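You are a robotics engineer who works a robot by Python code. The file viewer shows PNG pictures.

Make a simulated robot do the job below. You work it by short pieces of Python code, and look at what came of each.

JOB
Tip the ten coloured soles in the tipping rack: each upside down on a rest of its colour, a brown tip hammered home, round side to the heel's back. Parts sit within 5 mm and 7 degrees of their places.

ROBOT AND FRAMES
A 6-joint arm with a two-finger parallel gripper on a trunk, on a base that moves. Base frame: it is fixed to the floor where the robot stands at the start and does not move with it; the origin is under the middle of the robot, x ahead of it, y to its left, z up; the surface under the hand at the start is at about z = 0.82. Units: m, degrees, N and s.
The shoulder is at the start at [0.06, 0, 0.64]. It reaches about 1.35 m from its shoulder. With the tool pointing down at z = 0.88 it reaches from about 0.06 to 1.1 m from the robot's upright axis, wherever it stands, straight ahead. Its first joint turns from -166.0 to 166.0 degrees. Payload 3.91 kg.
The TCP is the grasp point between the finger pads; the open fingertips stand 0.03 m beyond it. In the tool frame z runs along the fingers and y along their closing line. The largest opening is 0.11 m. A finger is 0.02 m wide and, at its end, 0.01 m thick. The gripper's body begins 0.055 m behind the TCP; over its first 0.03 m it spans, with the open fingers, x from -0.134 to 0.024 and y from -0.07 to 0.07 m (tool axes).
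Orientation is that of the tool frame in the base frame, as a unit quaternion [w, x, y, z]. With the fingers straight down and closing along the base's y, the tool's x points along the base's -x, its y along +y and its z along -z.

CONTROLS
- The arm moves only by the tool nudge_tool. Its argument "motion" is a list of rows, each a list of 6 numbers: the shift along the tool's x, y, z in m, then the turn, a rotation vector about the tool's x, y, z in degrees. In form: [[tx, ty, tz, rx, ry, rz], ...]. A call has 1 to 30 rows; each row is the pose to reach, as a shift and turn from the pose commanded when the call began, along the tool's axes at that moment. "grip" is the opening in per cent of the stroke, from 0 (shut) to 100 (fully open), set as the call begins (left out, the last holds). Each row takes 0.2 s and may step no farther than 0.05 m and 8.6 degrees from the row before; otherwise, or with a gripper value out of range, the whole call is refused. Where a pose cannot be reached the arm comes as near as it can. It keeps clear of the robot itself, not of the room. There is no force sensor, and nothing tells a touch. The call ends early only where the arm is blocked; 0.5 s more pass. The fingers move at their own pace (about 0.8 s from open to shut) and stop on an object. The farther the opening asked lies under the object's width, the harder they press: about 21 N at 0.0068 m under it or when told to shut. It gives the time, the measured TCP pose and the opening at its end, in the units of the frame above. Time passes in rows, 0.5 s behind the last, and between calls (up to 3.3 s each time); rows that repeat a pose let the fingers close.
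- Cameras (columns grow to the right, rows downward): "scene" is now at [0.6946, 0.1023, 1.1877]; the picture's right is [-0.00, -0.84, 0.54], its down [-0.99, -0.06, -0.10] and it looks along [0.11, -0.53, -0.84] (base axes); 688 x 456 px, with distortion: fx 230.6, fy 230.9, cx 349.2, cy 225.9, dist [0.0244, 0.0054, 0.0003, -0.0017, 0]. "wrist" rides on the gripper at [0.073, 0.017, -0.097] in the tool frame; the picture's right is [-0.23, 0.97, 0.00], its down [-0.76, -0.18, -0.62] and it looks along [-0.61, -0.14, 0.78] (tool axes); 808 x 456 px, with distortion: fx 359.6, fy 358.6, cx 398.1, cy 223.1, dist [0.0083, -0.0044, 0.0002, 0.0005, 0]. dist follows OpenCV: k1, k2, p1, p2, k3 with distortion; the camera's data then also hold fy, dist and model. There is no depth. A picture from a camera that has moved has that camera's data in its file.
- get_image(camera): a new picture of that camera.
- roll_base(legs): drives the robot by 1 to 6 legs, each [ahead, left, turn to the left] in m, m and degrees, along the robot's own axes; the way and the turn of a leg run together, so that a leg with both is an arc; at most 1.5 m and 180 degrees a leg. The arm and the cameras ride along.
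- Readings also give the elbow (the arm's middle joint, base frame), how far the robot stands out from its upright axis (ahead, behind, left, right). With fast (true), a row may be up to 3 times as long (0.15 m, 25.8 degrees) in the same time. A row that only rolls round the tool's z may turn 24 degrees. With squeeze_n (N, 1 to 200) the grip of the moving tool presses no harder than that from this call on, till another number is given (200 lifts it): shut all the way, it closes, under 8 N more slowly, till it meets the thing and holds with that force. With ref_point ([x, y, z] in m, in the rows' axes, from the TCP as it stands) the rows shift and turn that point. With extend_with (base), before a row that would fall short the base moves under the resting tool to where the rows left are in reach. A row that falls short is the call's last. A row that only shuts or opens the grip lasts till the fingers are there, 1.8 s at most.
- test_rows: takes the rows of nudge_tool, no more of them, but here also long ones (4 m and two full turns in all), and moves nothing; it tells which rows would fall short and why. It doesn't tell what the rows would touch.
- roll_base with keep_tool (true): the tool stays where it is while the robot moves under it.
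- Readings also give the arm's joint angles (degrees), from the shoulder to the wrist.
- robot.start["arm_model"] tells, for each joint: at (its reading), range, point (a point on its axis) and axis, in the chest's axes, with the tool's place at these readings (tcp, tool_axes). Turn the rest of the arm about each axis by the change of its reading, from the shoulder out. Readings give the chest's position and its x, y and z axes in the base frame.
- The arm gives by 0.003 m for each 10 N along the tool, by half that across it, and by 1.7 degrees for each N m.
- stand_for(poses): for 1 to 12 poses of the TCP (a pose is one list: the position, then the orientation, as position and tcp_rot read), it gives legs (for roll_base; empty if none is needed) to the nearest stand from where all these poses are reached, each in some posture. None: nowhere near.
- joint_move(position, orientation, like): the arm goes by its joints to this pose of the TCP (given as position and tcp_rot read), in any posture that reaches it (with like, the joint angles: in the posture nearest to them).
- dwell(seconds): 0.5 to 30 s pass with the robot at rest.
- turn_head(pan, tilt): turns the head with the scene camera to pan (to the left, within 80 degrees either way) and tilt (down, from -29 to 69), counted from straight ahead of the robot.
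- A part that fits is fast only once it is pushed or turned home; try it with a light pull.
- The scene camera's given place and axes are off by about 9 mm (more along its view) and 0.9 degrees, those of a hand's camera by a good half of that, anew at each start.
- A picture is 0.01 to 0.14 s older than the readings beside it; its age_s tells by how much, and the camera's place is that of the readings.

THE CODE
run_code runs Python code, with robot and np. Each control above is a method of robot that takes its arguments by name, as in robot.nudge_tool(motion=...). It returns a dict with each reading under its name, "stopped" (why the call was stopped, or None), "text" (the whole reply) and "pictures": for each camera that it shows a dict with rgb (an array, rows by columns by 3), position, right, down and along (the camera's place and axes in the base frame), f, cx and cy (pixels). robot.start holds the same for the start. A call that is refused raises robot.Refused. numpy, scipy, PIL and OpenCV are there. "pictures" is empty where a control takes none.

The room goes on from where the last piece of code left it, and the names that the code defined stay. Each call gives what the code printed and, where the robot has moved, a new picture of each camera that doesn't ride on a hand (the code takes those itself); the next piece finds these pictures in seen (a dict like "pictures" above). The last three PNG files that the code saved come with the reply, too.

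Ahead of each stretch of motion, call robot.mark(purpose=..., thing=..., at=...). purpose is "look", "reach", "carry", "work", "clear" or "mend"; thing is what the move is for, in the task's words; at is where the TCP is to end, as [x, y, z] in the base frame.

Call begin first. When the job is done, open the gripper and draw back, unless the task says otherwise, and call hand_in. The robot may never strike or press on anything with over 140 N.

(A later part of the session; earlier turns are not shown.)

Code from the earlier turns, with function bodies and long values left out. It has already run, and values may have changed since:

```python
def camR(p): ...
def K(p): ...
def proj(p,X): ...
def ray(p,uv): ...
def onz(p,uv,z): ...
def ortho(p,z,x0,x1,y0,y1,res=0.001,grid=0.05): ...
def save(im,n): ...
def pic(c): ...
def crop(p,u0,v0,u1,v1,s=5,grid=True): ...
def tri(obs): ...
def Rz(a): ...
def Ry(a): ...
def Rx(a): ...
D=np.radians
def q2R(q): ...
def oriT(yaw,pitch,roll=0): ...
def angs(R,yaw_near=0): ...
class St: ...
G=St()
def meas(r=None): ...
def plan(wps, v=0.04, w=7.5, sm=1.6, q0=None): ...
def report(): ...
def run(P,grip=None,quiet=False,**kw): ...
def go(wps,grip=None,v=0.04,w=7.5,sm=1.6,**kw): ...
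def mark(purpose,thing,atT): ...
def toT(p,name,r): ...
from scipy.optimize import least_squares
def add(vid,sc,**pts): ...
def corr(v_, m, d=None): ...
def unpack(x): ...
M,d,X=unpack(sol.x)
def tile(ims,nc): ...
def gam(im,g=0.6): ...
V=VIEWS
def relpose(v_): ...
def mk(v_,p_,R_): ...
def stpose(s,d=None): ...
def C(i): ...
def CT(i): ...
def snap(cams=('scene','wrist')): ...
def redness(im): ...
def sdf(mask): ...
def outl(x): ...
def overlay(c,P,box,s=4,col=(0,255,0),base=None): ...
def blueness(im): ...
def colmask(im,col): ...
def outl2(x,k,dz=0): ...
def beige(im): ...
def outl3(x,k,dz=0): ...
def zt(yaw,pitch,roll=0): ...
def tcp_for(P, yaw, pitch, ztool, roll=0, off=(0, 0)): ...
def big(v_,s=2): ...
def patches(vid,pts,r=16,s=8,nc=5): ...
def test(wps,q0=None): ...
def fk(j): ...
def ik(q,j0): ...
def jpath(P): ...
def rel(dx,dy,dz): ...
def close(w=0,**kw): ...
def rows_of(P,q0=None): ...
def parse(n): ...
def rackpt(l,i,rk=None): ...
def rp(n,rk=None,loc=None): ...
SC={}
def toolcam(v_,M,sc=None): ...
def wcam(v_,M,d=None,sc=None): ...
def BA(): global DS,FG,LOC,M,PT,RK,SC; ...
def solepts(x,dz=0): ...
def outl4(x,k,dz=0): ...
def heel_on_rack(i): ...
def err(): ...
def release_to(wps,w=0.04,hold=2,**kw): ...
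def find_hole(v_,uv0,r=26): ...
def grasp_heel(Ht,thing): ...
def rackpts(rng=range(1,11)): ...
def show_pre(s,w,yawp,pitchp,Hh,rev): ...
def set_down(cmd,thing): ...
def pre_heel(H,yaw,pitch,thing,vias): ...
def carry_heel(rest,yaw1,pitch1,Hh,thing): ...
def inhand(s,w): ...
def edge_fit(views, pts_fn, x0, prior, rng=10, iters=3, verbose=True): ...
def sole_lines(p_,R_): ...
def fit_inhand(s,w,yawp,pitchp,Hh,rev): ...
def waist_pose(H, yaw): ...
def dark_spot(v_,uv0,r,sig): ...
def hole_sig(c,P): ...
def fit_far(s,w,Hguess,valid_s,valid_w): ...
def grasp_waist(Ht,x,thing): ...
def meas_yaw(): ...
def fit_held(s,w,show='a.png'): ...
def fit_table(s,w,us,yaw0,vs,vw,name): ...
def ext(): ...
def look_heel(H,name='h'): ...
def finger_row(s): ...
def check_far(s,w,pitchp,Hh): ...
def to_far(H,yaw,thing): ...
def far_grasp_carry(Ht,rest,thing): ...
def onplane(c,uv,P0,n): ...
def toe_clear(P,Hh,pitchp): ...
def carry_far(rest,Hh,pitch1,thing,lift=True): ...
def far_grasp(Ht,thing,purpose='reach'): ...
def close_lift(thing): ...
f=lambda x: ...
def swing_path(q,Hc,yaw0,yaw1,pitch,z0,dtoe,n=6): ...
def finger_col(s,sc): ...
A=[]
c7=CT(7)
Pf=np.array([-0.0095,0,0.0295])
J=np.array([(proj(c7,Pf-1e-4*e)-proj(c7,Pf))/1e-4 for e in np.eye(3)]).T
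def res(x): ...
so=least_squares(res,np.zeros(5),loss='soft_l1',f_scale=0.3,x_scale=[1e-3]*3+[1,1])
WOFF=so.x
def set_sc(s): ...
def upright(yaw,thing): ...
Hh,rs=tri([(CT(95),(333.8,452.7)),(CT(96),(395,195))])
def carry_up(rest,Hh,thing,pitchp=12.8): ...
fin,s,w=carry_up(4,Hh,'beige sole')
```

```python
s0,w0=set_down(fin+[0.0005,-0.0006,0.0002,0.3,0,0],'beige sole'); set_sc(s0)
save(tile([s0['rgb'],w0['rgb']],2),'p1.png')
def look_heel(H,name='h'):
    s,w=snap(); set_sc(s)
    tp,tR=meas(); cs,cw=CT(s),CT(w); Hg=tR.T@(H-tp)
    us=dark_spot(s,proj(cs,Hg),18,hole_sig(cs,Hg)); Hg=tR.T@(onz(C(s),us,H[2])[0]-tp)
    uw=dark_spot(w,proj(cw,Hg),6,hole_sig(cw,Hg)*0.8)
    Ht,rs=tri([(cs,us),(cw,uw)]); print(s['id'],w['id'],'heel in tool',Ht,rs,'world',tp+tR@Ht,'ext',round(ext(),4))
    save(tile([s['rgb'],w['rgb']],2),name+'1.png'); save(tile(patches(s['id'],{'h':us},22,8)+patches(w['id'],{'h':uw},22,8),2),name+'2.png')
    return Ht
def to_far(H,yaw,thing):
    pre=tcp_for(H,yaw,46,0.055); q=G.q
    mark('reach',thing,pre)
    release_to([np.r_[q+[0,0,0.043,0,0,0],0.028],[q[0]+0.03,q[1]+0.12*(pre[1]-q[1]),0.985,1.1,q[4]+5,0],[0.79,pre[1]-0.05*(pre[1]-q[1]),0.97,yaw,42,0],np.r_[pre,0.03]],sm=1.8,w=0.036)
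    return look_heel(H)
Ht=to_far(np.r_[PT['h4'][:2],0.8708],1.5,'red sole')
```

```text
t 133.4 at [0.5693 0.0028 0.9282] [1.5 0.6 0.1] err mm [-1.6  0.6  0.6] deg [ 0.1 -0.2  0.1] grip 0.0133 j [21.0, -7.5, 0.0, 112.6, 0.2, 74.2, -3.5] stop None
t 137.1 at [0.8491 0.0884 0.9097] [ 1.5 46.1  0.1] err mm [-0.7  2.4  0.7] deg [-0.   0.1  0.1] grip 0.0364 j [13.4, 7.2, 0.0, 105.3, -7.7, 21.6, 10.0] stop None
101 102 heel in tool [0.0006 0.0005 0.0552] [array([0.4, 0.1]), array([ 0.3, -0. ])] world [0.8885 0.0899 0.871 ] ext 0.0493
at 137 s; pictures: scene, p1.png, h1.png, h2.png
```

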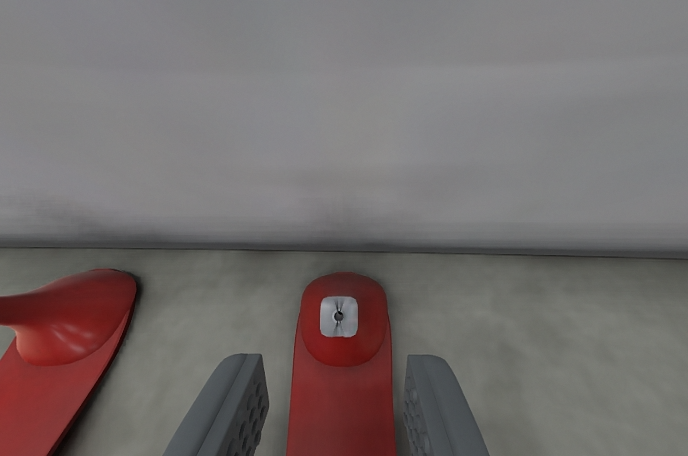

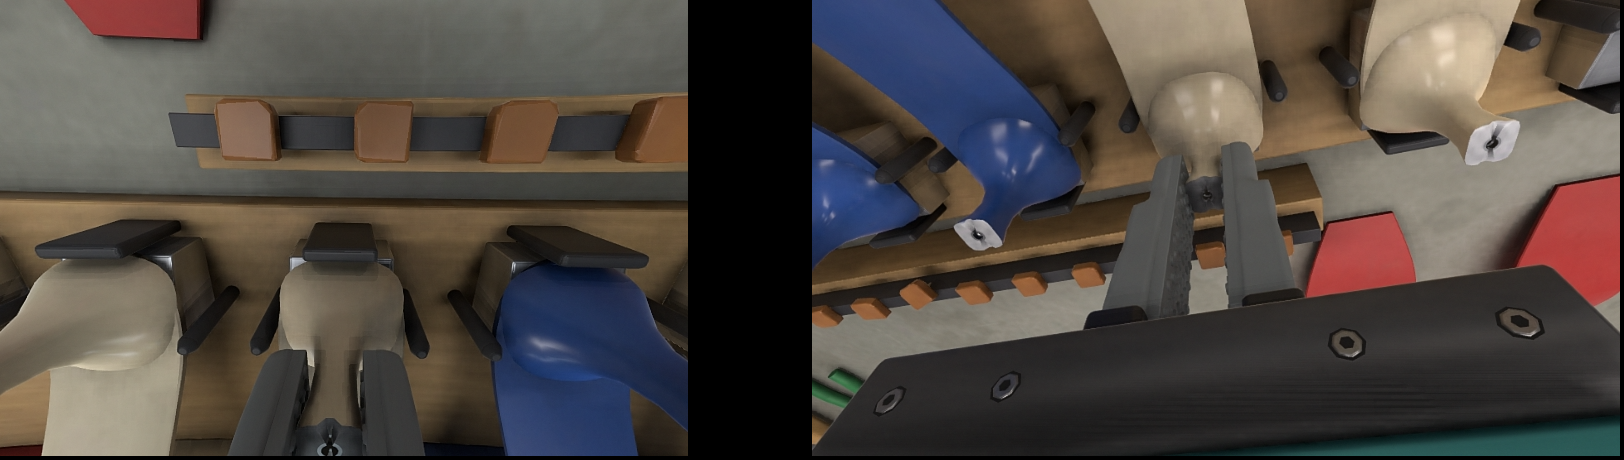

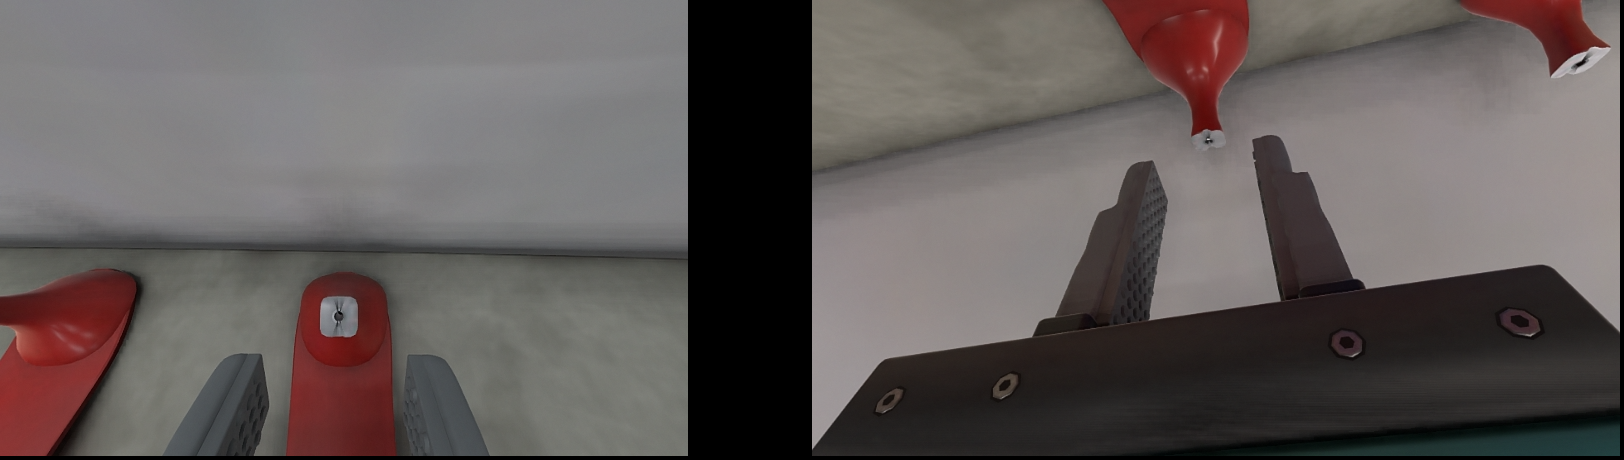

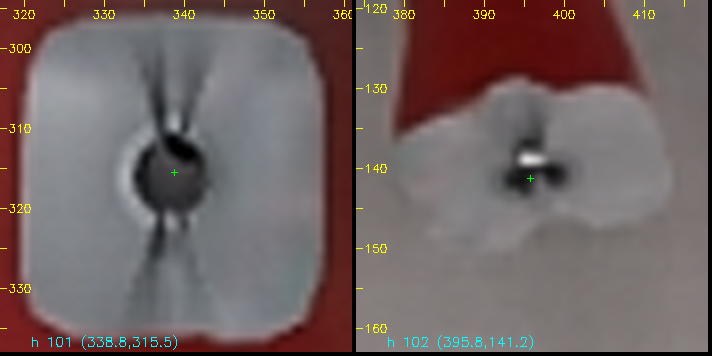

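```python
def swing_and_grip(Ht,yaw0,thing,dtoe):
    Hc=G.q[:3]+oriT(*G.q[3:])@Ht
    g=tcp_for(Hc,yaw0,46,0.017); mark('reach',thing,g)
    go([g],v=0.022,sm=1.2); close(); assert 0.011<G.last['grip_width']<0.016
    wps,H1=swing_path(G.q,Hc,yaw0,-45,46,0.017,dtoe); mark('carry',thing,wps[-1])
    go(wps,v=0.028,w=6.5,sm=1.5); assert 0.011<G.last['grip_width']<0.016
    snap(); upright(-45,thing)
    close(); s0,w0=snap(); set_sc(s0); assert 0.011<G.last['grip_width']<0.016
    up=G.q+[-0.005,0,0.06,0,-1,0]; mark('carry',thing,up)
    go([np.r_[G.q+[-0.001,0,0.012,0,0,0],0.012],np.r_[up,0.025]],sm=1.4)
    s,w=snap(); set_sc(s); print(s['id'],w['id'])
    save(gam(tile([crop(a,270,240,410,456,3) for a in (s0,s)]+[crop(b,320,60,470,230,4) for b in (w0,w)],2),0.7),'h2.png')
    save(gam(tile([crop(w,372,172,420,220,8),crop(s,300,412,372,456,8)],2)),'h1.png')
swing_and_grip(Ht,1.5,'red sole',(0.002,-0.008))
```

```text
t 138.2 at [0.8751 0.0892 0.8837] [ 1.5 46.1  0.1] err mm [-1.8  2.   1.7] deg [-0.   0.1  0.1] grip 0.0364 j [13.5, 10.5, 0.0, 104.0, -8.2, 19.5, 10.5] stop None
t 138.7 at [0.8751 0.089  0.8842] [ 1.5 45.9  0.3] err mm [-1.8  1.8  2.2] deg [ 0.  -0.1  0.3] grip 0.0133 j [13.5, 10.5, 0.0, 104.0, -8.0, 19.6, 10.3] stop None
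t 141.0 at [ 0.8193 -0.0702  0.8829] [-45.3  45.9   0.4] err mm [0.6 1.5 0.9] deg [-0.3 -0.1  0.4] grip 0.0132 j [17.8, 9.0, 0.0, 106.0, -51.4, 41.6, 79.3] stop None
[ 0.0012 -0.0001  0.0178] [335. 437.] [393.  185.5] [array([0.9, 0.2]), array([ 0.6, -0.1])]
t 143.3 at [ 0.8252 -0.0767  0.8842] [-45.1  12.8   0.1] err mm [0.4 1.2 1.2] deg [-0.1 -0.2  0.1] grip 0.03 j [24.0, 14.8, 0.0, 92.0, -9.1, 63.3, 43.5] stop None
t 143.8 at [ 0.825  -0.0771  0.8839] [-45.2  12.6   0.2] err mm [0.1 0.8 0.9] deg [-0.2 -0.4  0.2] grip 0.0133 j [24.1, 14.8, 0.0, 92.0, -9.1, 63.3, 43.5] stop None
t 145.3 at [ 0.8194 -0.0766  0.9435] [-45.1  12.1   0.1] err mm [-0.5  1.3  0.5] deg [-0.1  0.1  0.1] grip 0.0133 j [24.2, 13.6, 0.0, 87.3, -8.1, 69.8, 42.1] stop None
107 108
at 145 s; pictures: scene, h2.png, h1.png
```

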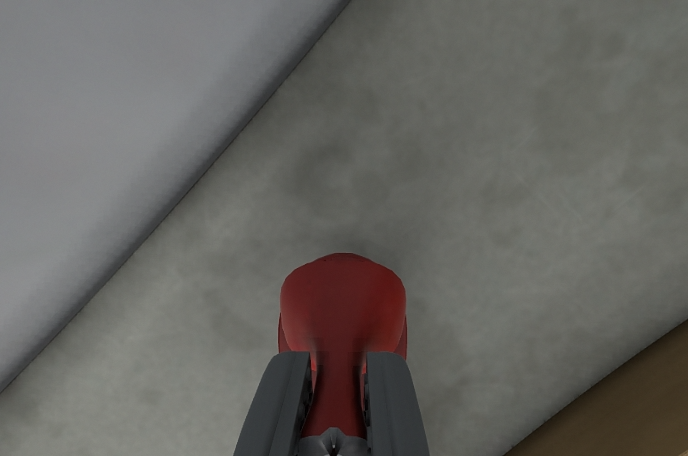

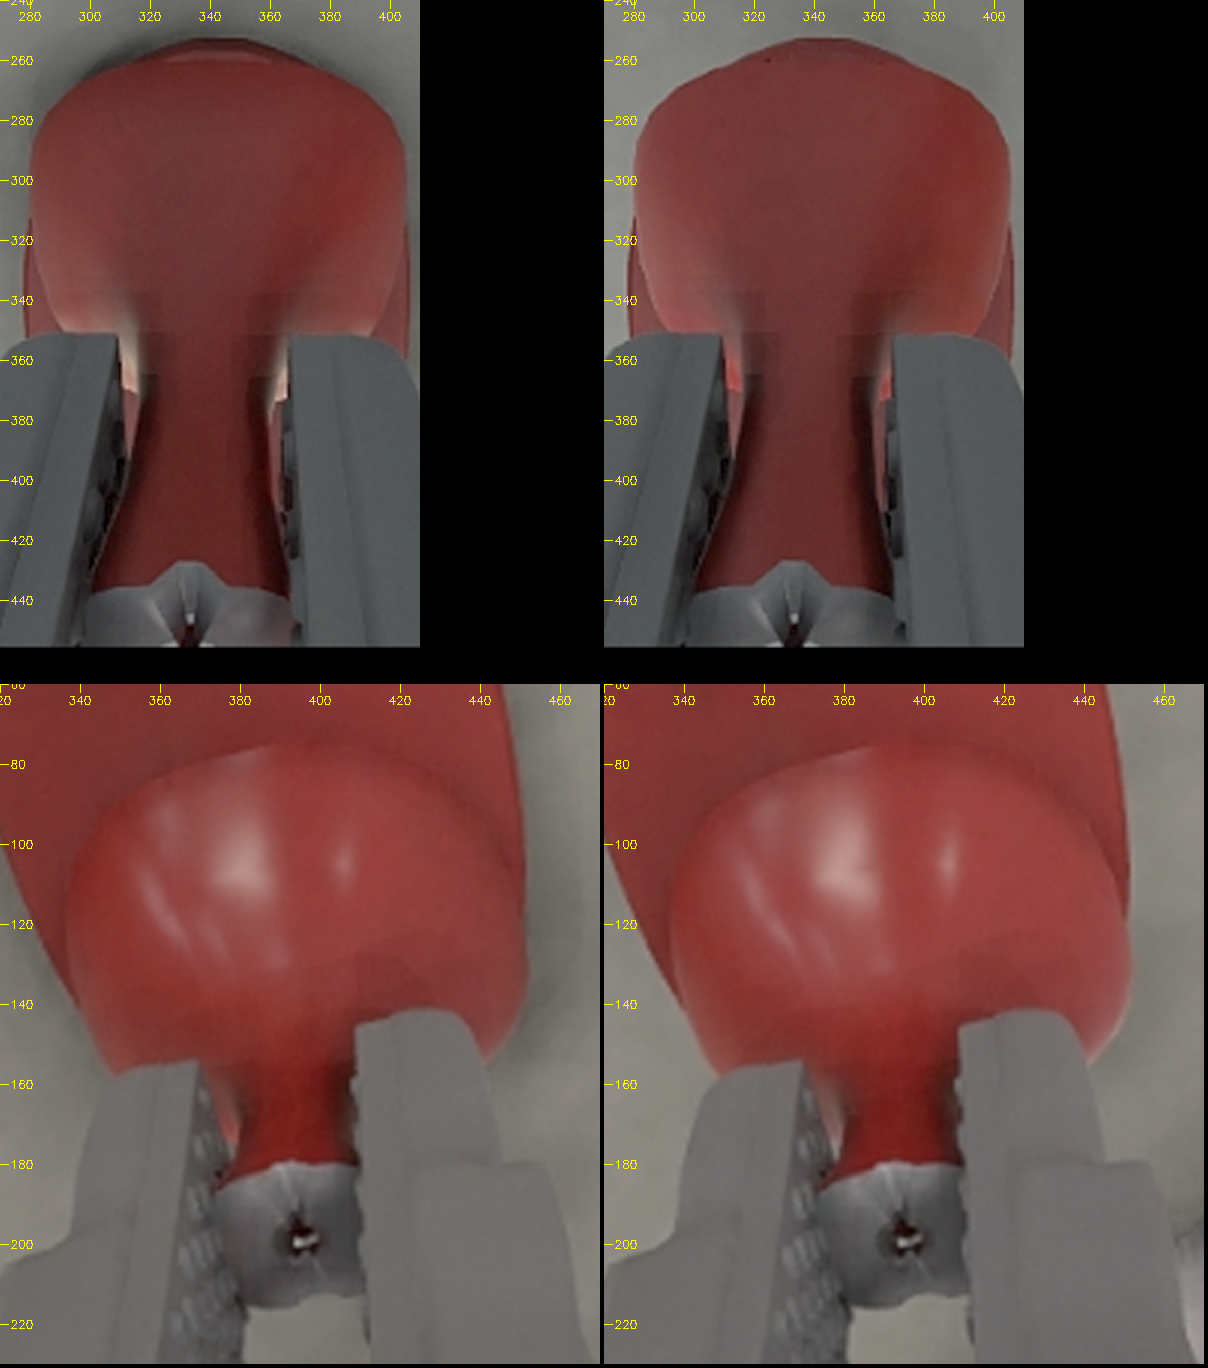

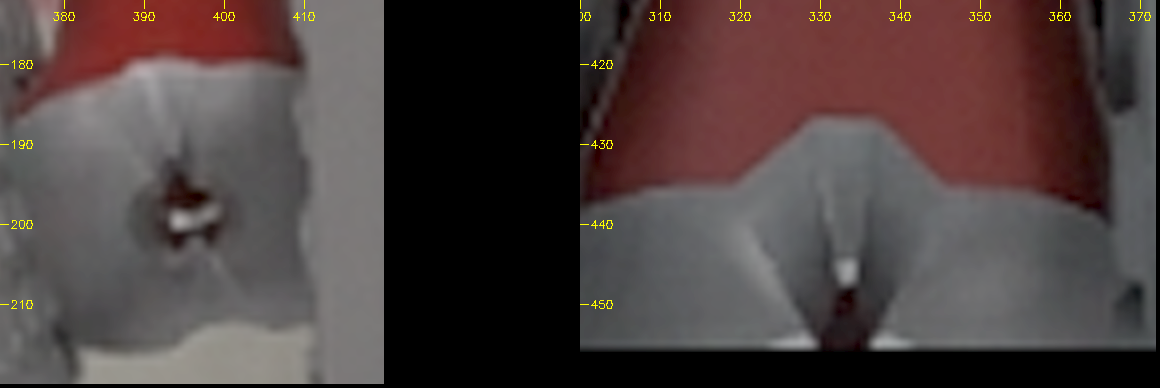

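```python
def back_rel(s,Hh,pitchp,row):
    Rb=oriT(0,pitchp).T; B=onplane(CT(s),(342,row),Hh+Rb@[0,0,-0.048],Rb@[0,0,1]); return Rb.T@(B-Hh)
print('beige',back_rel(V[95],np.array([-0.0002,0,0.0136]),12.8,256.5))
Hh,rs=tri([(CT(107),(333.3,461)),(CT(108),(395.3,198.5))]); print(Hh,rs); Hh[1]=0
print('red',back_rel(V[107],Hh,12.8,252.5))
fin,s,w=carry_up(2,Hh,'red sole')
```

```text
beige [ 0.0293  0.0007 -0.048 ]
[-0.0007  0.0001  0.0121] [array([-0.3, -0.1]), array([-0.1,  0. ])]
red [ 0.0312  0.0006 -0.048 ]
{'tips': np.float64(0.015512187401449662), 'heels': np.float64(0.026793982318070175)}
t 149.2 at [0.5639 0.1894 0.9569] [ 0.9  0.8 -0.1] err mm [-2.1  2.5  1.1] deg [-0.2  0.  -0.1] grip 0.0132 j [0.4, -5.9, 0.0, 108.2, -0.3, 76.8, 17.6] stop None
109 110
edges 22 median 0.6
rpy [ 0.0183 -0.005  -0.32  ] lateral offset at seat, ball (mm) [np.float64(0.0), np.float64(0.8)]
at 149 s; pictures: scene, p1.png, p2.png
```

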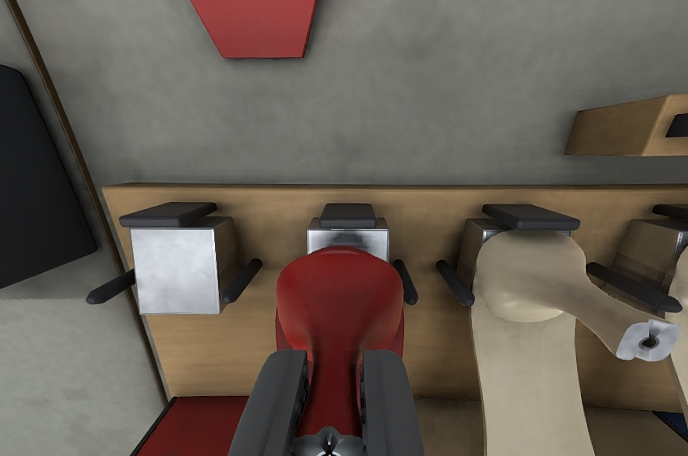

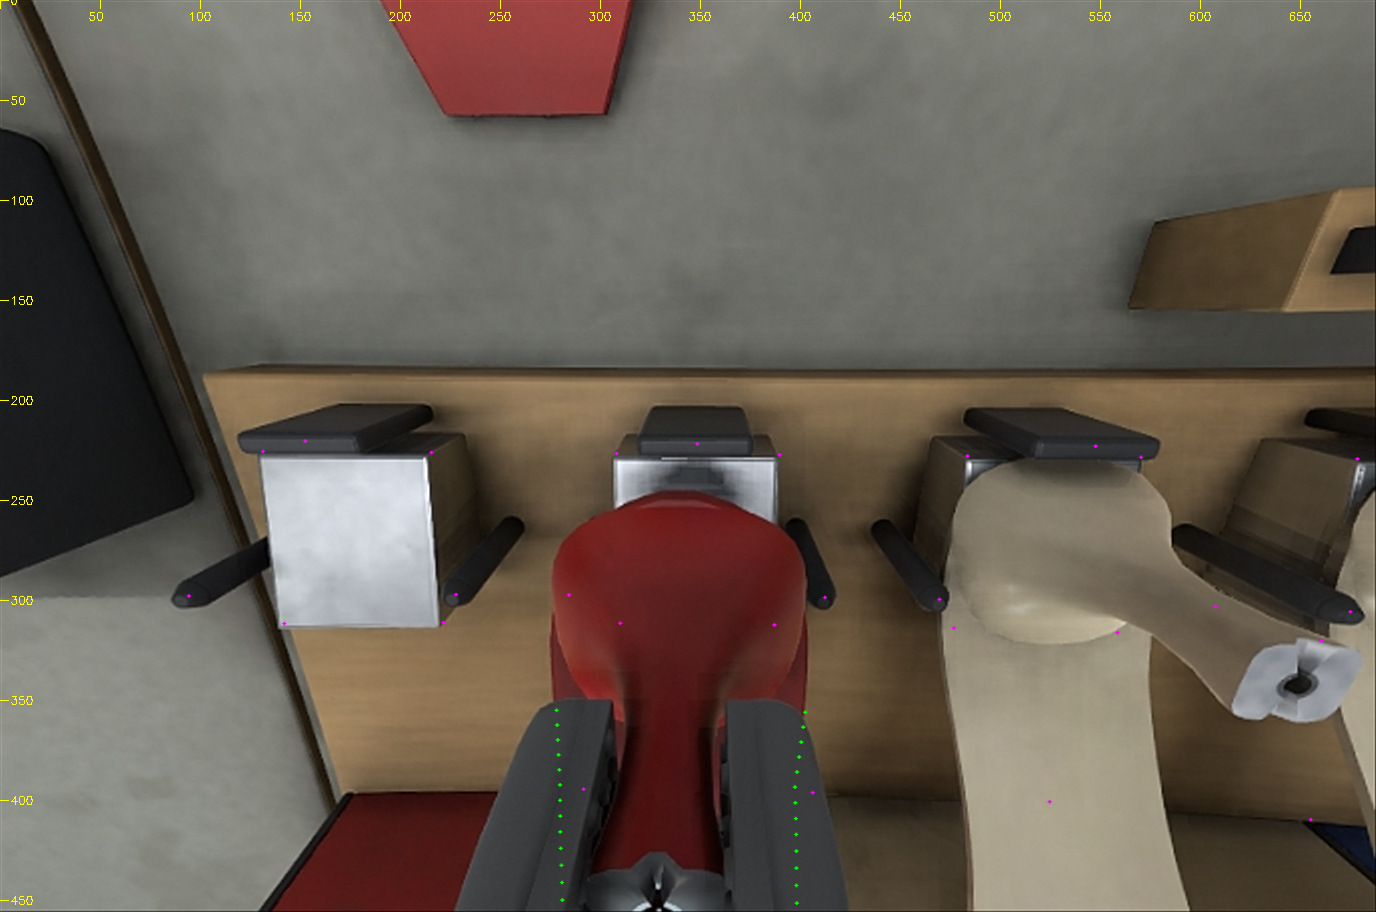

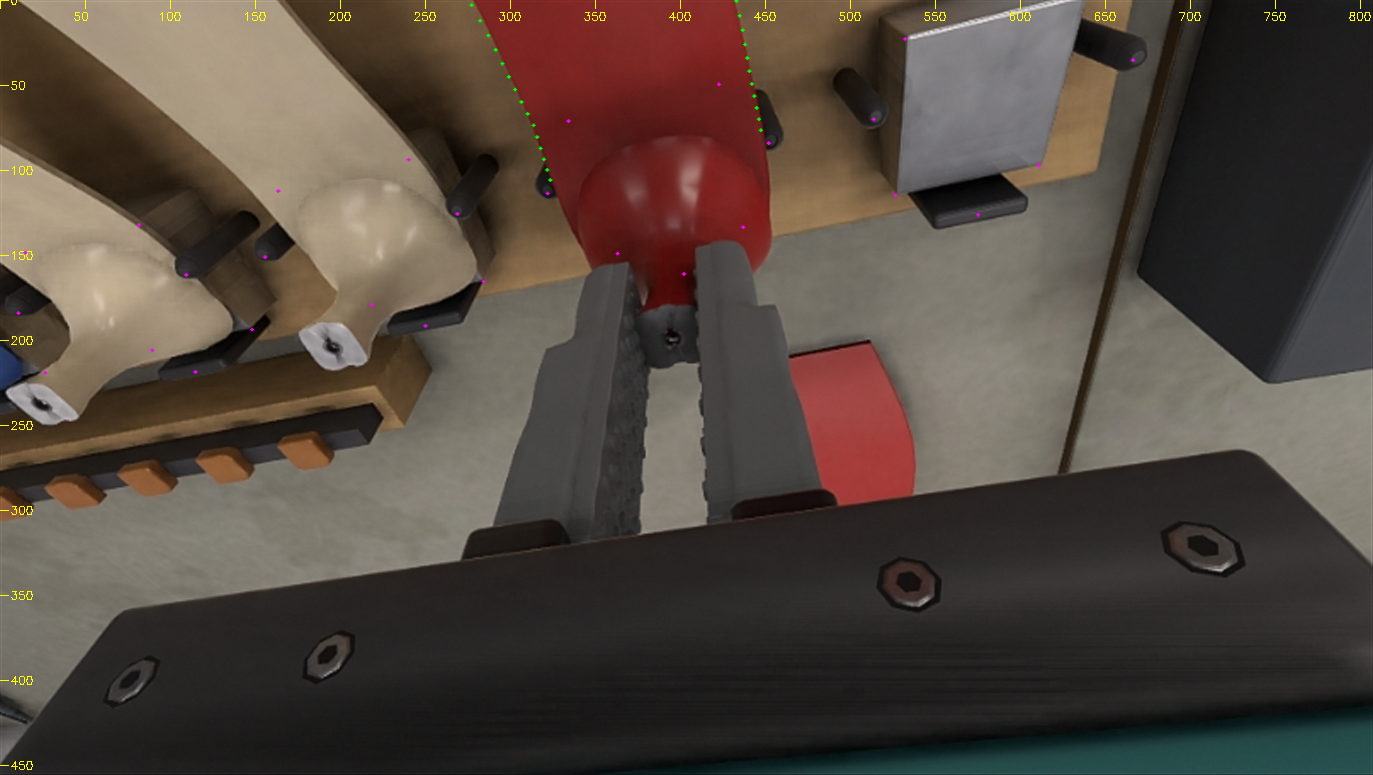

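```python
def back_row(s): return np.argmax(np.abs(np.diff(s['rgb'][235:275,337:346].astype(float).mean(1),axis=0)).sum(1))+235.5
save(gam(tile([crop(V[110],372,172,420,220,8),crop(V[109],300,412,372,456,8),crop(V[109],310,230,382,274,8),crop(V[110],360,60,430,100,8)],2)),'h1.png')
H0=np.array([-0.0007,0,0.0121]); H1,rs=tri([(CT(109),(328.7,458)),(CT(110),(395.5,199.3))]); print(H1,rs)
Rb=oriT(0,12.8).T
B0=onplane(CT(107),(342,252.5),H0+Rb@[0,0,-0.048],Rb@[0,0,1]); F0=onplane(CT(108),(393,74.5),H0+Rb@[0,0,-0.046],Rb@[0,0,1])
for a in (0,-1,-2,-3,-4):
    Rr=Rb@Ry(D(a))@Rb.T
    print(a,proj(CT(109),H1+Rr@(B0-H0)),'want 245.5',proj(CT(110),H1+Rr@(F0-H0)),'want 80')
```

```text
[-0.001   0.0001  0.012 ] [array([-0.3, -0.1]), array([-0.2,  0. ])]
0 [339.364  251.0685] want 245.5 [393.3607  75.2279] want 80
-1 [339.2706 249.3209] want 245.5 [393.8033  76.6885] want 80
-2 [339.1738 247.5808] want 245.5 [394.2456  78.1642] want 80
-3 [339.0734 245.8482] want 245.5 [394.6875  79.6545] want 80
-4 [338.9693 244.1229] want 245.5 [395.129   81.1588] want 80
at 149 s; pictures: h1.png
```

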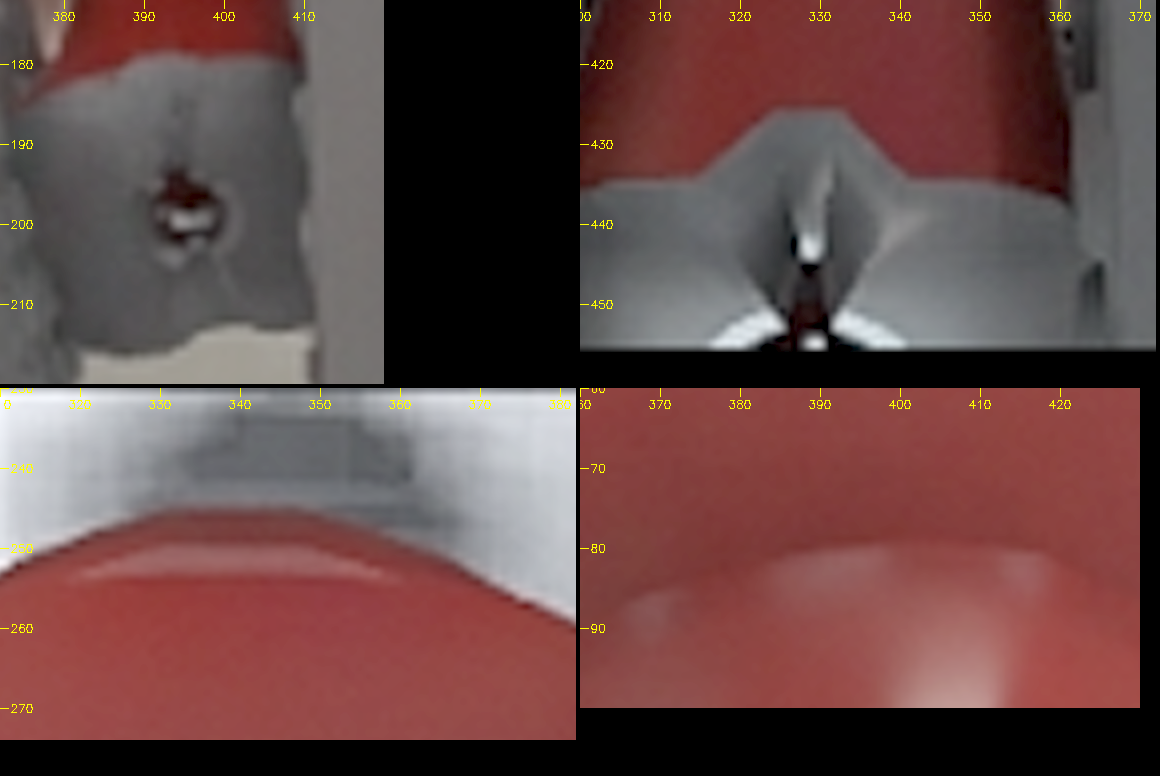

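```python
fin=tcp_for(heel_on_rack(2),1.5,-2.4,H1[2],off=(H1[0],0))
s0,w0=set_down(fin+[-0.0003,-0.0014,0.0002,0,0,0],'red sole'); set_sc(s0)
save(tile([s0['rgb'],w0['rgb']],2),'p1.png')
Ht=to_far(np.r_[PT['h2'][:2],0.8708],2.0,'red sole')
```

```text
t 150.2 at [0.567  0.1861 0.9279] [ 1.4 -2.7 -0.1] err mm [-1.   0.7  2. ] deg [-0.1 -0.3 -0.1] grip 0.0133 j [1.2, -4.2, 0.0, 109.5, 0.7, 77.1, 16.2] stop None
t 153.9 at [0.8471 0.2347 0.9101] [ 2.  46.1 -0. ] err mm [-2.   0.9  1.1] deg [ 0.   0.1 -0. ] grip 0.0364 j [0.9, 9.9, 0.0, 101.9, -27.5, 25.7, 36.5] stop None
113 114 heel in tool [0.0011 0.001  0.0548] [array([0.3, 0. ]), array([ 0.3, -0. ])] world [0.8858 0.2371 0.8713] ext 0.051
at 154 s; pictures: scene, p1.png, h1.png, h2.png
```

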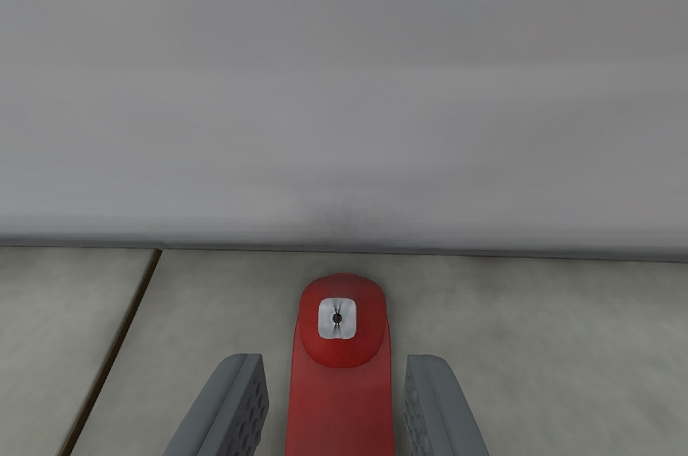

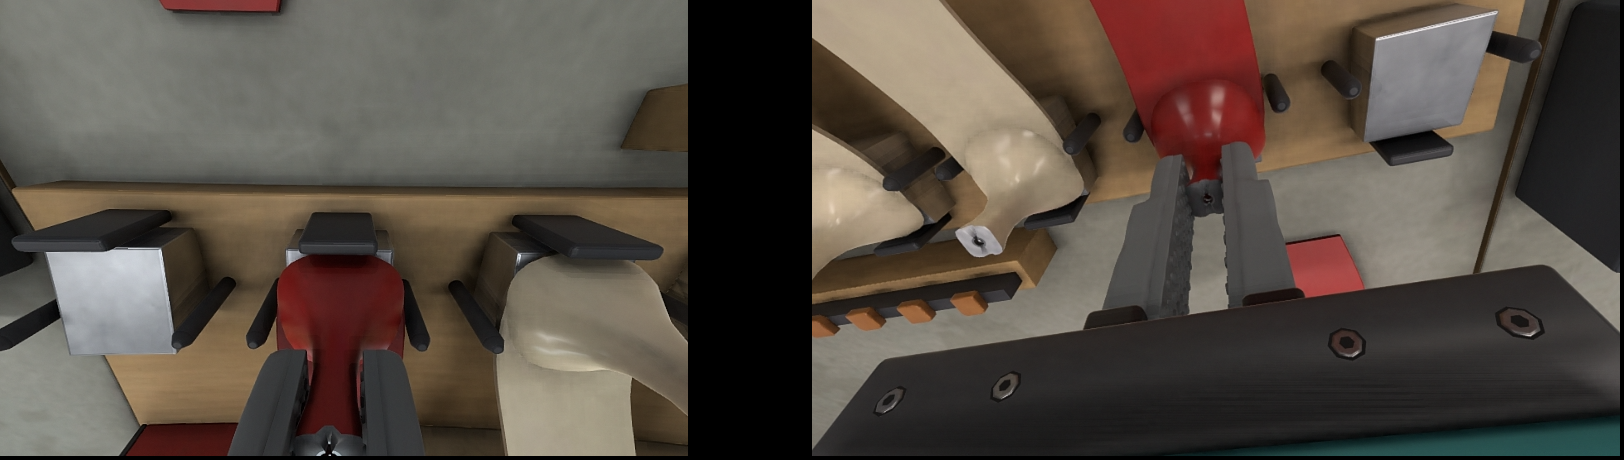

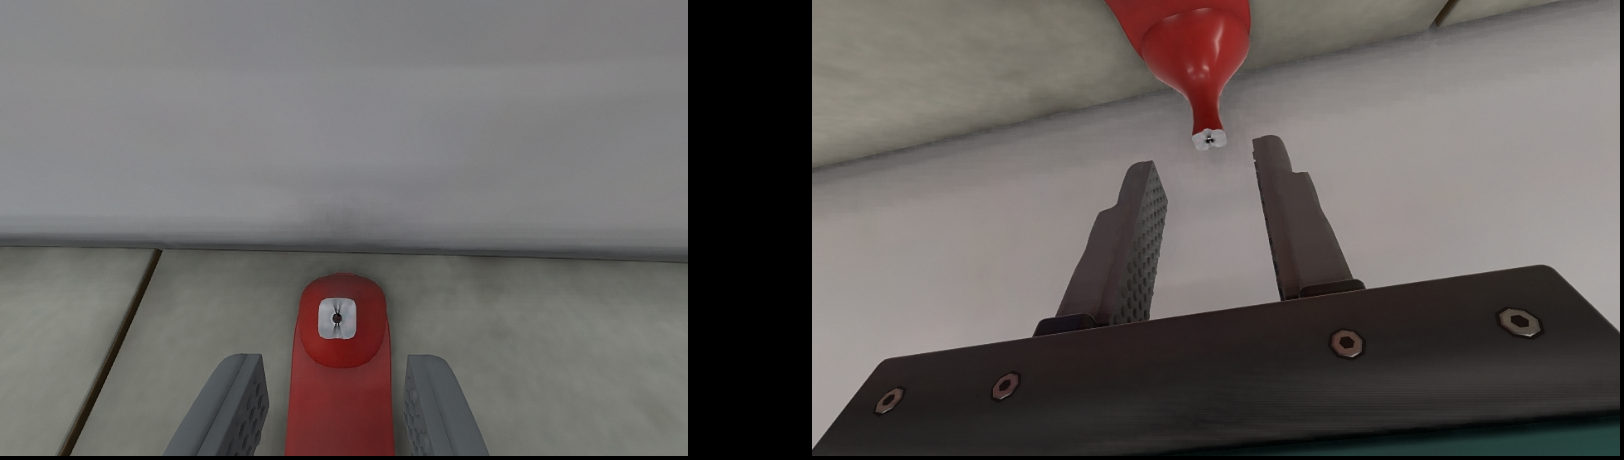

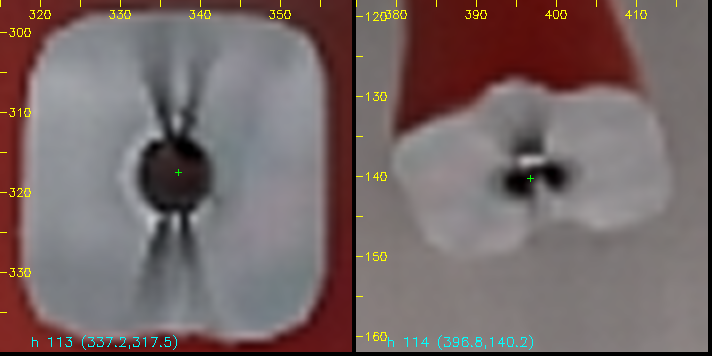

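```python
def upright(yaw,thing):
    s,w=V[-2],V[-1]; set_sc(s)
    us=dark_spot(s,proj(CT(s),np.array([0,0,0.017])),12,5.5); uw=dark_spot(w,proj(CT(w),np.array([0,0,0.017]))+[0.7,0],5,3.2); Hh,rs=tri([(CT(s),us),(CT(w),uw)]); print(Hh,us,uw,rs)
    assert np.linalg.norm(Hh-[0,0,0.017])<0.004
    Hc=G.q[:3]+oriT(*G.q[3:])@np.r_[Hh[0],0,Hh[2]]
    wps=[tcp_for(Hc,yaw,p_,0.017) for p_ in (34,24)]+[tcp_for(Hc,yaw,13,0.0162)]
    mark('reach',thing,wps[-1]); run(np.r_[np.tile(G.q,(1,1)),plan(wps,w=6.5,sm=1.4)],grip=0.03)
swing_and_grip(Ht,2.0,'red sole',(0.002,-0.008))
```

```text
t 154.8 at [0.8741 0.2359 0.882 ] [ 1.9 46.1 -0.1] err mm [-1.4  0.2  0.1] deg [-0.1  0.1 -0.1] grip 0.0364 j [1.5, 13.1, 0.0, 100.8, -29.0, 23.6, 37.9] stop None
t 155.6 at [0.874  0.2361 0.8816] [ 1.9 46.1 -0.1] err mm [-1.5  0.4 -0.3] deg [-0.1  0.1 -0.1] grip 0.0136 j [1.5, 13.1, 0.0, 100.8, -29.2, 23.6, 38.0] stop None
t 158.0 at [0.8165 0.0747 0.8836] [-45.1  45.8  -0. ] err mm [-0.9 -0.3  1.7] deg [-0.1 -0.2 -0. ] grip 0.0136 j [5.4, 10.5, 0.0, 104.0, -52.1, 51.0, 87.8] stop None
[-0.0006 -0.0004  0.0154] [334.5  445.25] [392.5 193.5] [array([2.1, 0.4]), array([ 1.2, -0.2])]
t 160.3 at [0.8219 0.0698 0.8872] [-44.8  13.1   0. ] err mm [-1.1  0.3 -0.2] deg [0.2 0.1 0. ] grip 0.0304 j [12.6, 14.7, 0.0, 91.8, -11.1, 65.5, 55.2] stop None
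t 161.5 at [0.8218 0.0703 0.8879] [-44.8  13.1   0. ] err mm [-1.1  0.8  0.5] deg [0.2 0.1 0. ] grip 0.0133 j [12.5, 14.6, 0.0, 91.8, -11.1, 65.6, 55.3] stop None
t 162.9 at [0.8177 0.0708 0.9486] [-45.   11.8   0. ] err mm [-0.2  1.3  1.2] deg [ 0.  -0.2  0. ] grip 0.0 j [12.8, 13.5, 0.0, 86.8, -9.6, 72.1, 53.5] stop None
119 120
at 163 s; pictures: scene, h2.png, h1.png
```

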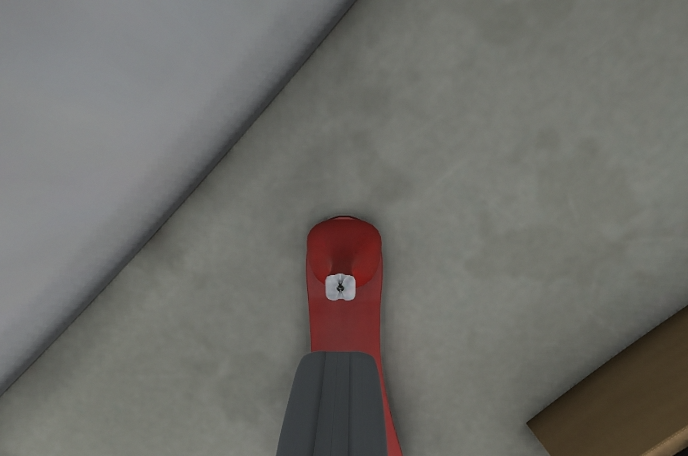

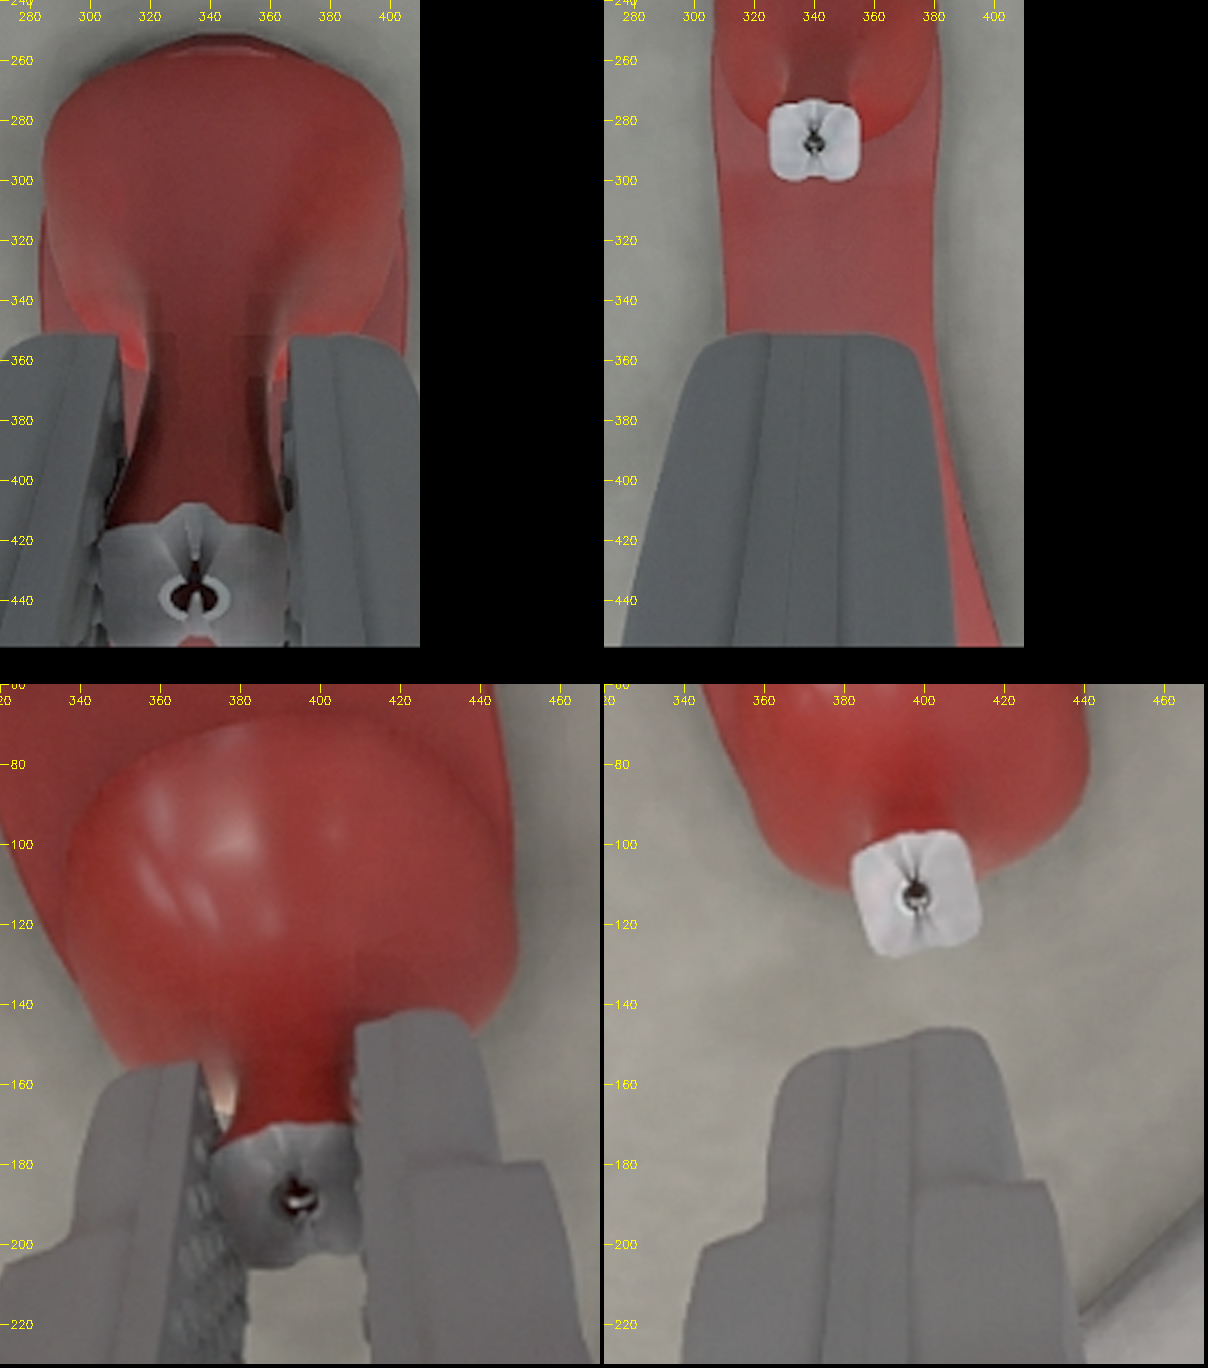

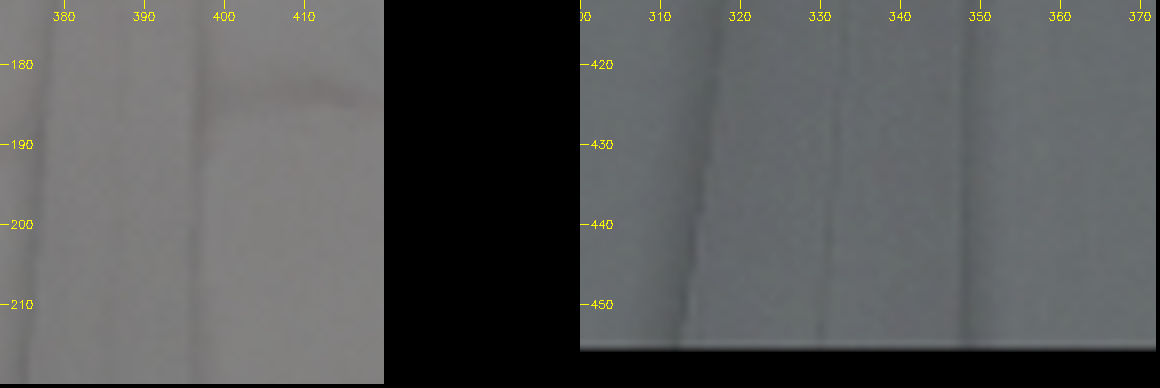

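```python
print(tri([(CT(117),(335,439)),(CT(118),(394,188.5))]))
Ht,rs=tri([(CT(119),(340,287.5)),(CT(120),(398.3,112.5))]); print(Ht,rs)
Hc=G.q[:3]+oriT(*G.q[3:])@Ht
g=tcp_for(Hc,-45,13,0.0132); mark('mend','red sole',g)
run(np.r_[np.tile(G.q,(1,1)),plan([g+[0,0,0.02,0,0,0],np.r_[g,0.015]],v=0.025,sm=1.3)],grip=0.034)
s,w=snap(); set_sc(s)
us=dark_spot(s,proj(CT(s),np.array([0,0,0.0137])),12,5.5); uw=dark_spot(w,proj(CT(w),np.array([0,0,0.0137])),8,3.2); print(us,uw,tri([(CT(s),us),(CT(w),uw)]))
save(gam(tile([crop(w,372,172,420,220,8),crop(s,300,412,372,456,8)],2)),'h1.png')
```

```text
(array([0.0008, 0.    , 0.0164]), [array([0.2, 0. ]), array([ 0.1, -0. ])])
[0.0044 0.0024 0.0782] [array([0.1, 0. ]), array([0.1, 0. ])]
t 164.8 at [0.8254 0.0655 0.8836] [-45.   12.8   0.4] err mm [-0.5  0.6  0.7] deg [ 0.  -0.2  0.4] grip 0.0338 j [13.0, 15.0, 0.0, 91.7, -10.7, 65.0, 54.8] stop None
[335.75 453.25] [392.25 192.5 ] (array([ 0.0008, -0.0004,  0.014 ]), [array([0.8, 0.2]), array([ 0.5, -0.1])])
at 165 s; pictures: scene, h1.png
```

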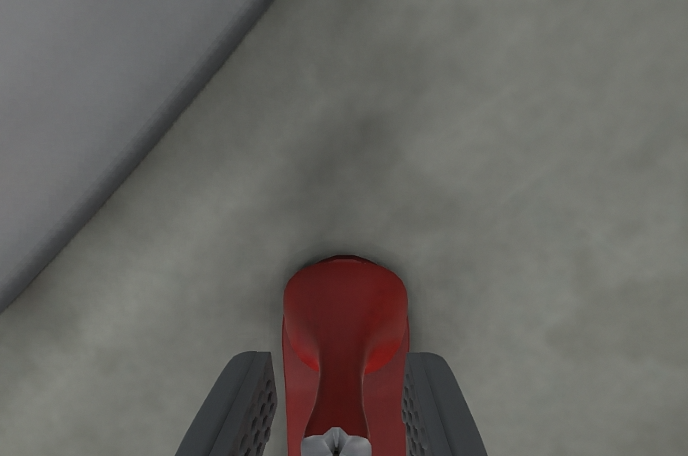

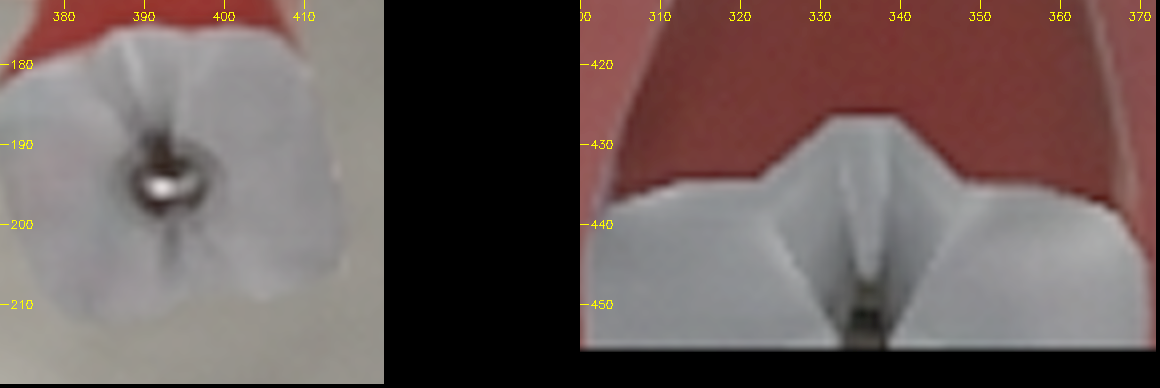

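```python
close(); s0,w0=snap(); set_sc(s0); assert 0.011<G.last['grip_width']<0.016
up=G.q+[-0.004,0,0.065,0,-1.5,0]; mark('carry','red sole',up)
go([np.r_[G.q+[0,0,0.01,0,0,0],0.008],np.r_[up,0.02]],sm=1.8)
s,w=snap(); set_sc(s); print(s['id'],w['id'],back_row(s0),back_row(s))
save(gam(tile([crop(a,270,240,410,456,3) for a in (s0,s)]+[crop(b,320,60,470,230,4) for b in (w0,w)],2),0.7),'h2.png')
save(gam(tile([crop(w,372,172,420,220,8),crop(s,300,412,372,456,8)],2)),'h1.png')
```

```text
t 165.3 at [0.8252 0.0653 0.8832] [-45.   12.8   0.5] err mm [-0.8  0.4  0.3] deg [ 0.  -0.2  0.5] grip 0.0136 j [13.0, 15.0, 0.0, 91.8, -10.7, 64.9, 54.8] stop None
t 167.0 at [0.8212 0.0649 0.949 ] [-45.   11.4   0.2] err mm [-0.7  0.   1.1] deg [ 0.  -0.1  0.2] grip 0.0136 j [13.3, 13.9, 0.0, 86.3, -9.1, 72.3, 52.8] stop None
125 126 254.5 254.5
at 167 s; pictures: scene, h2.png, h1.png
```

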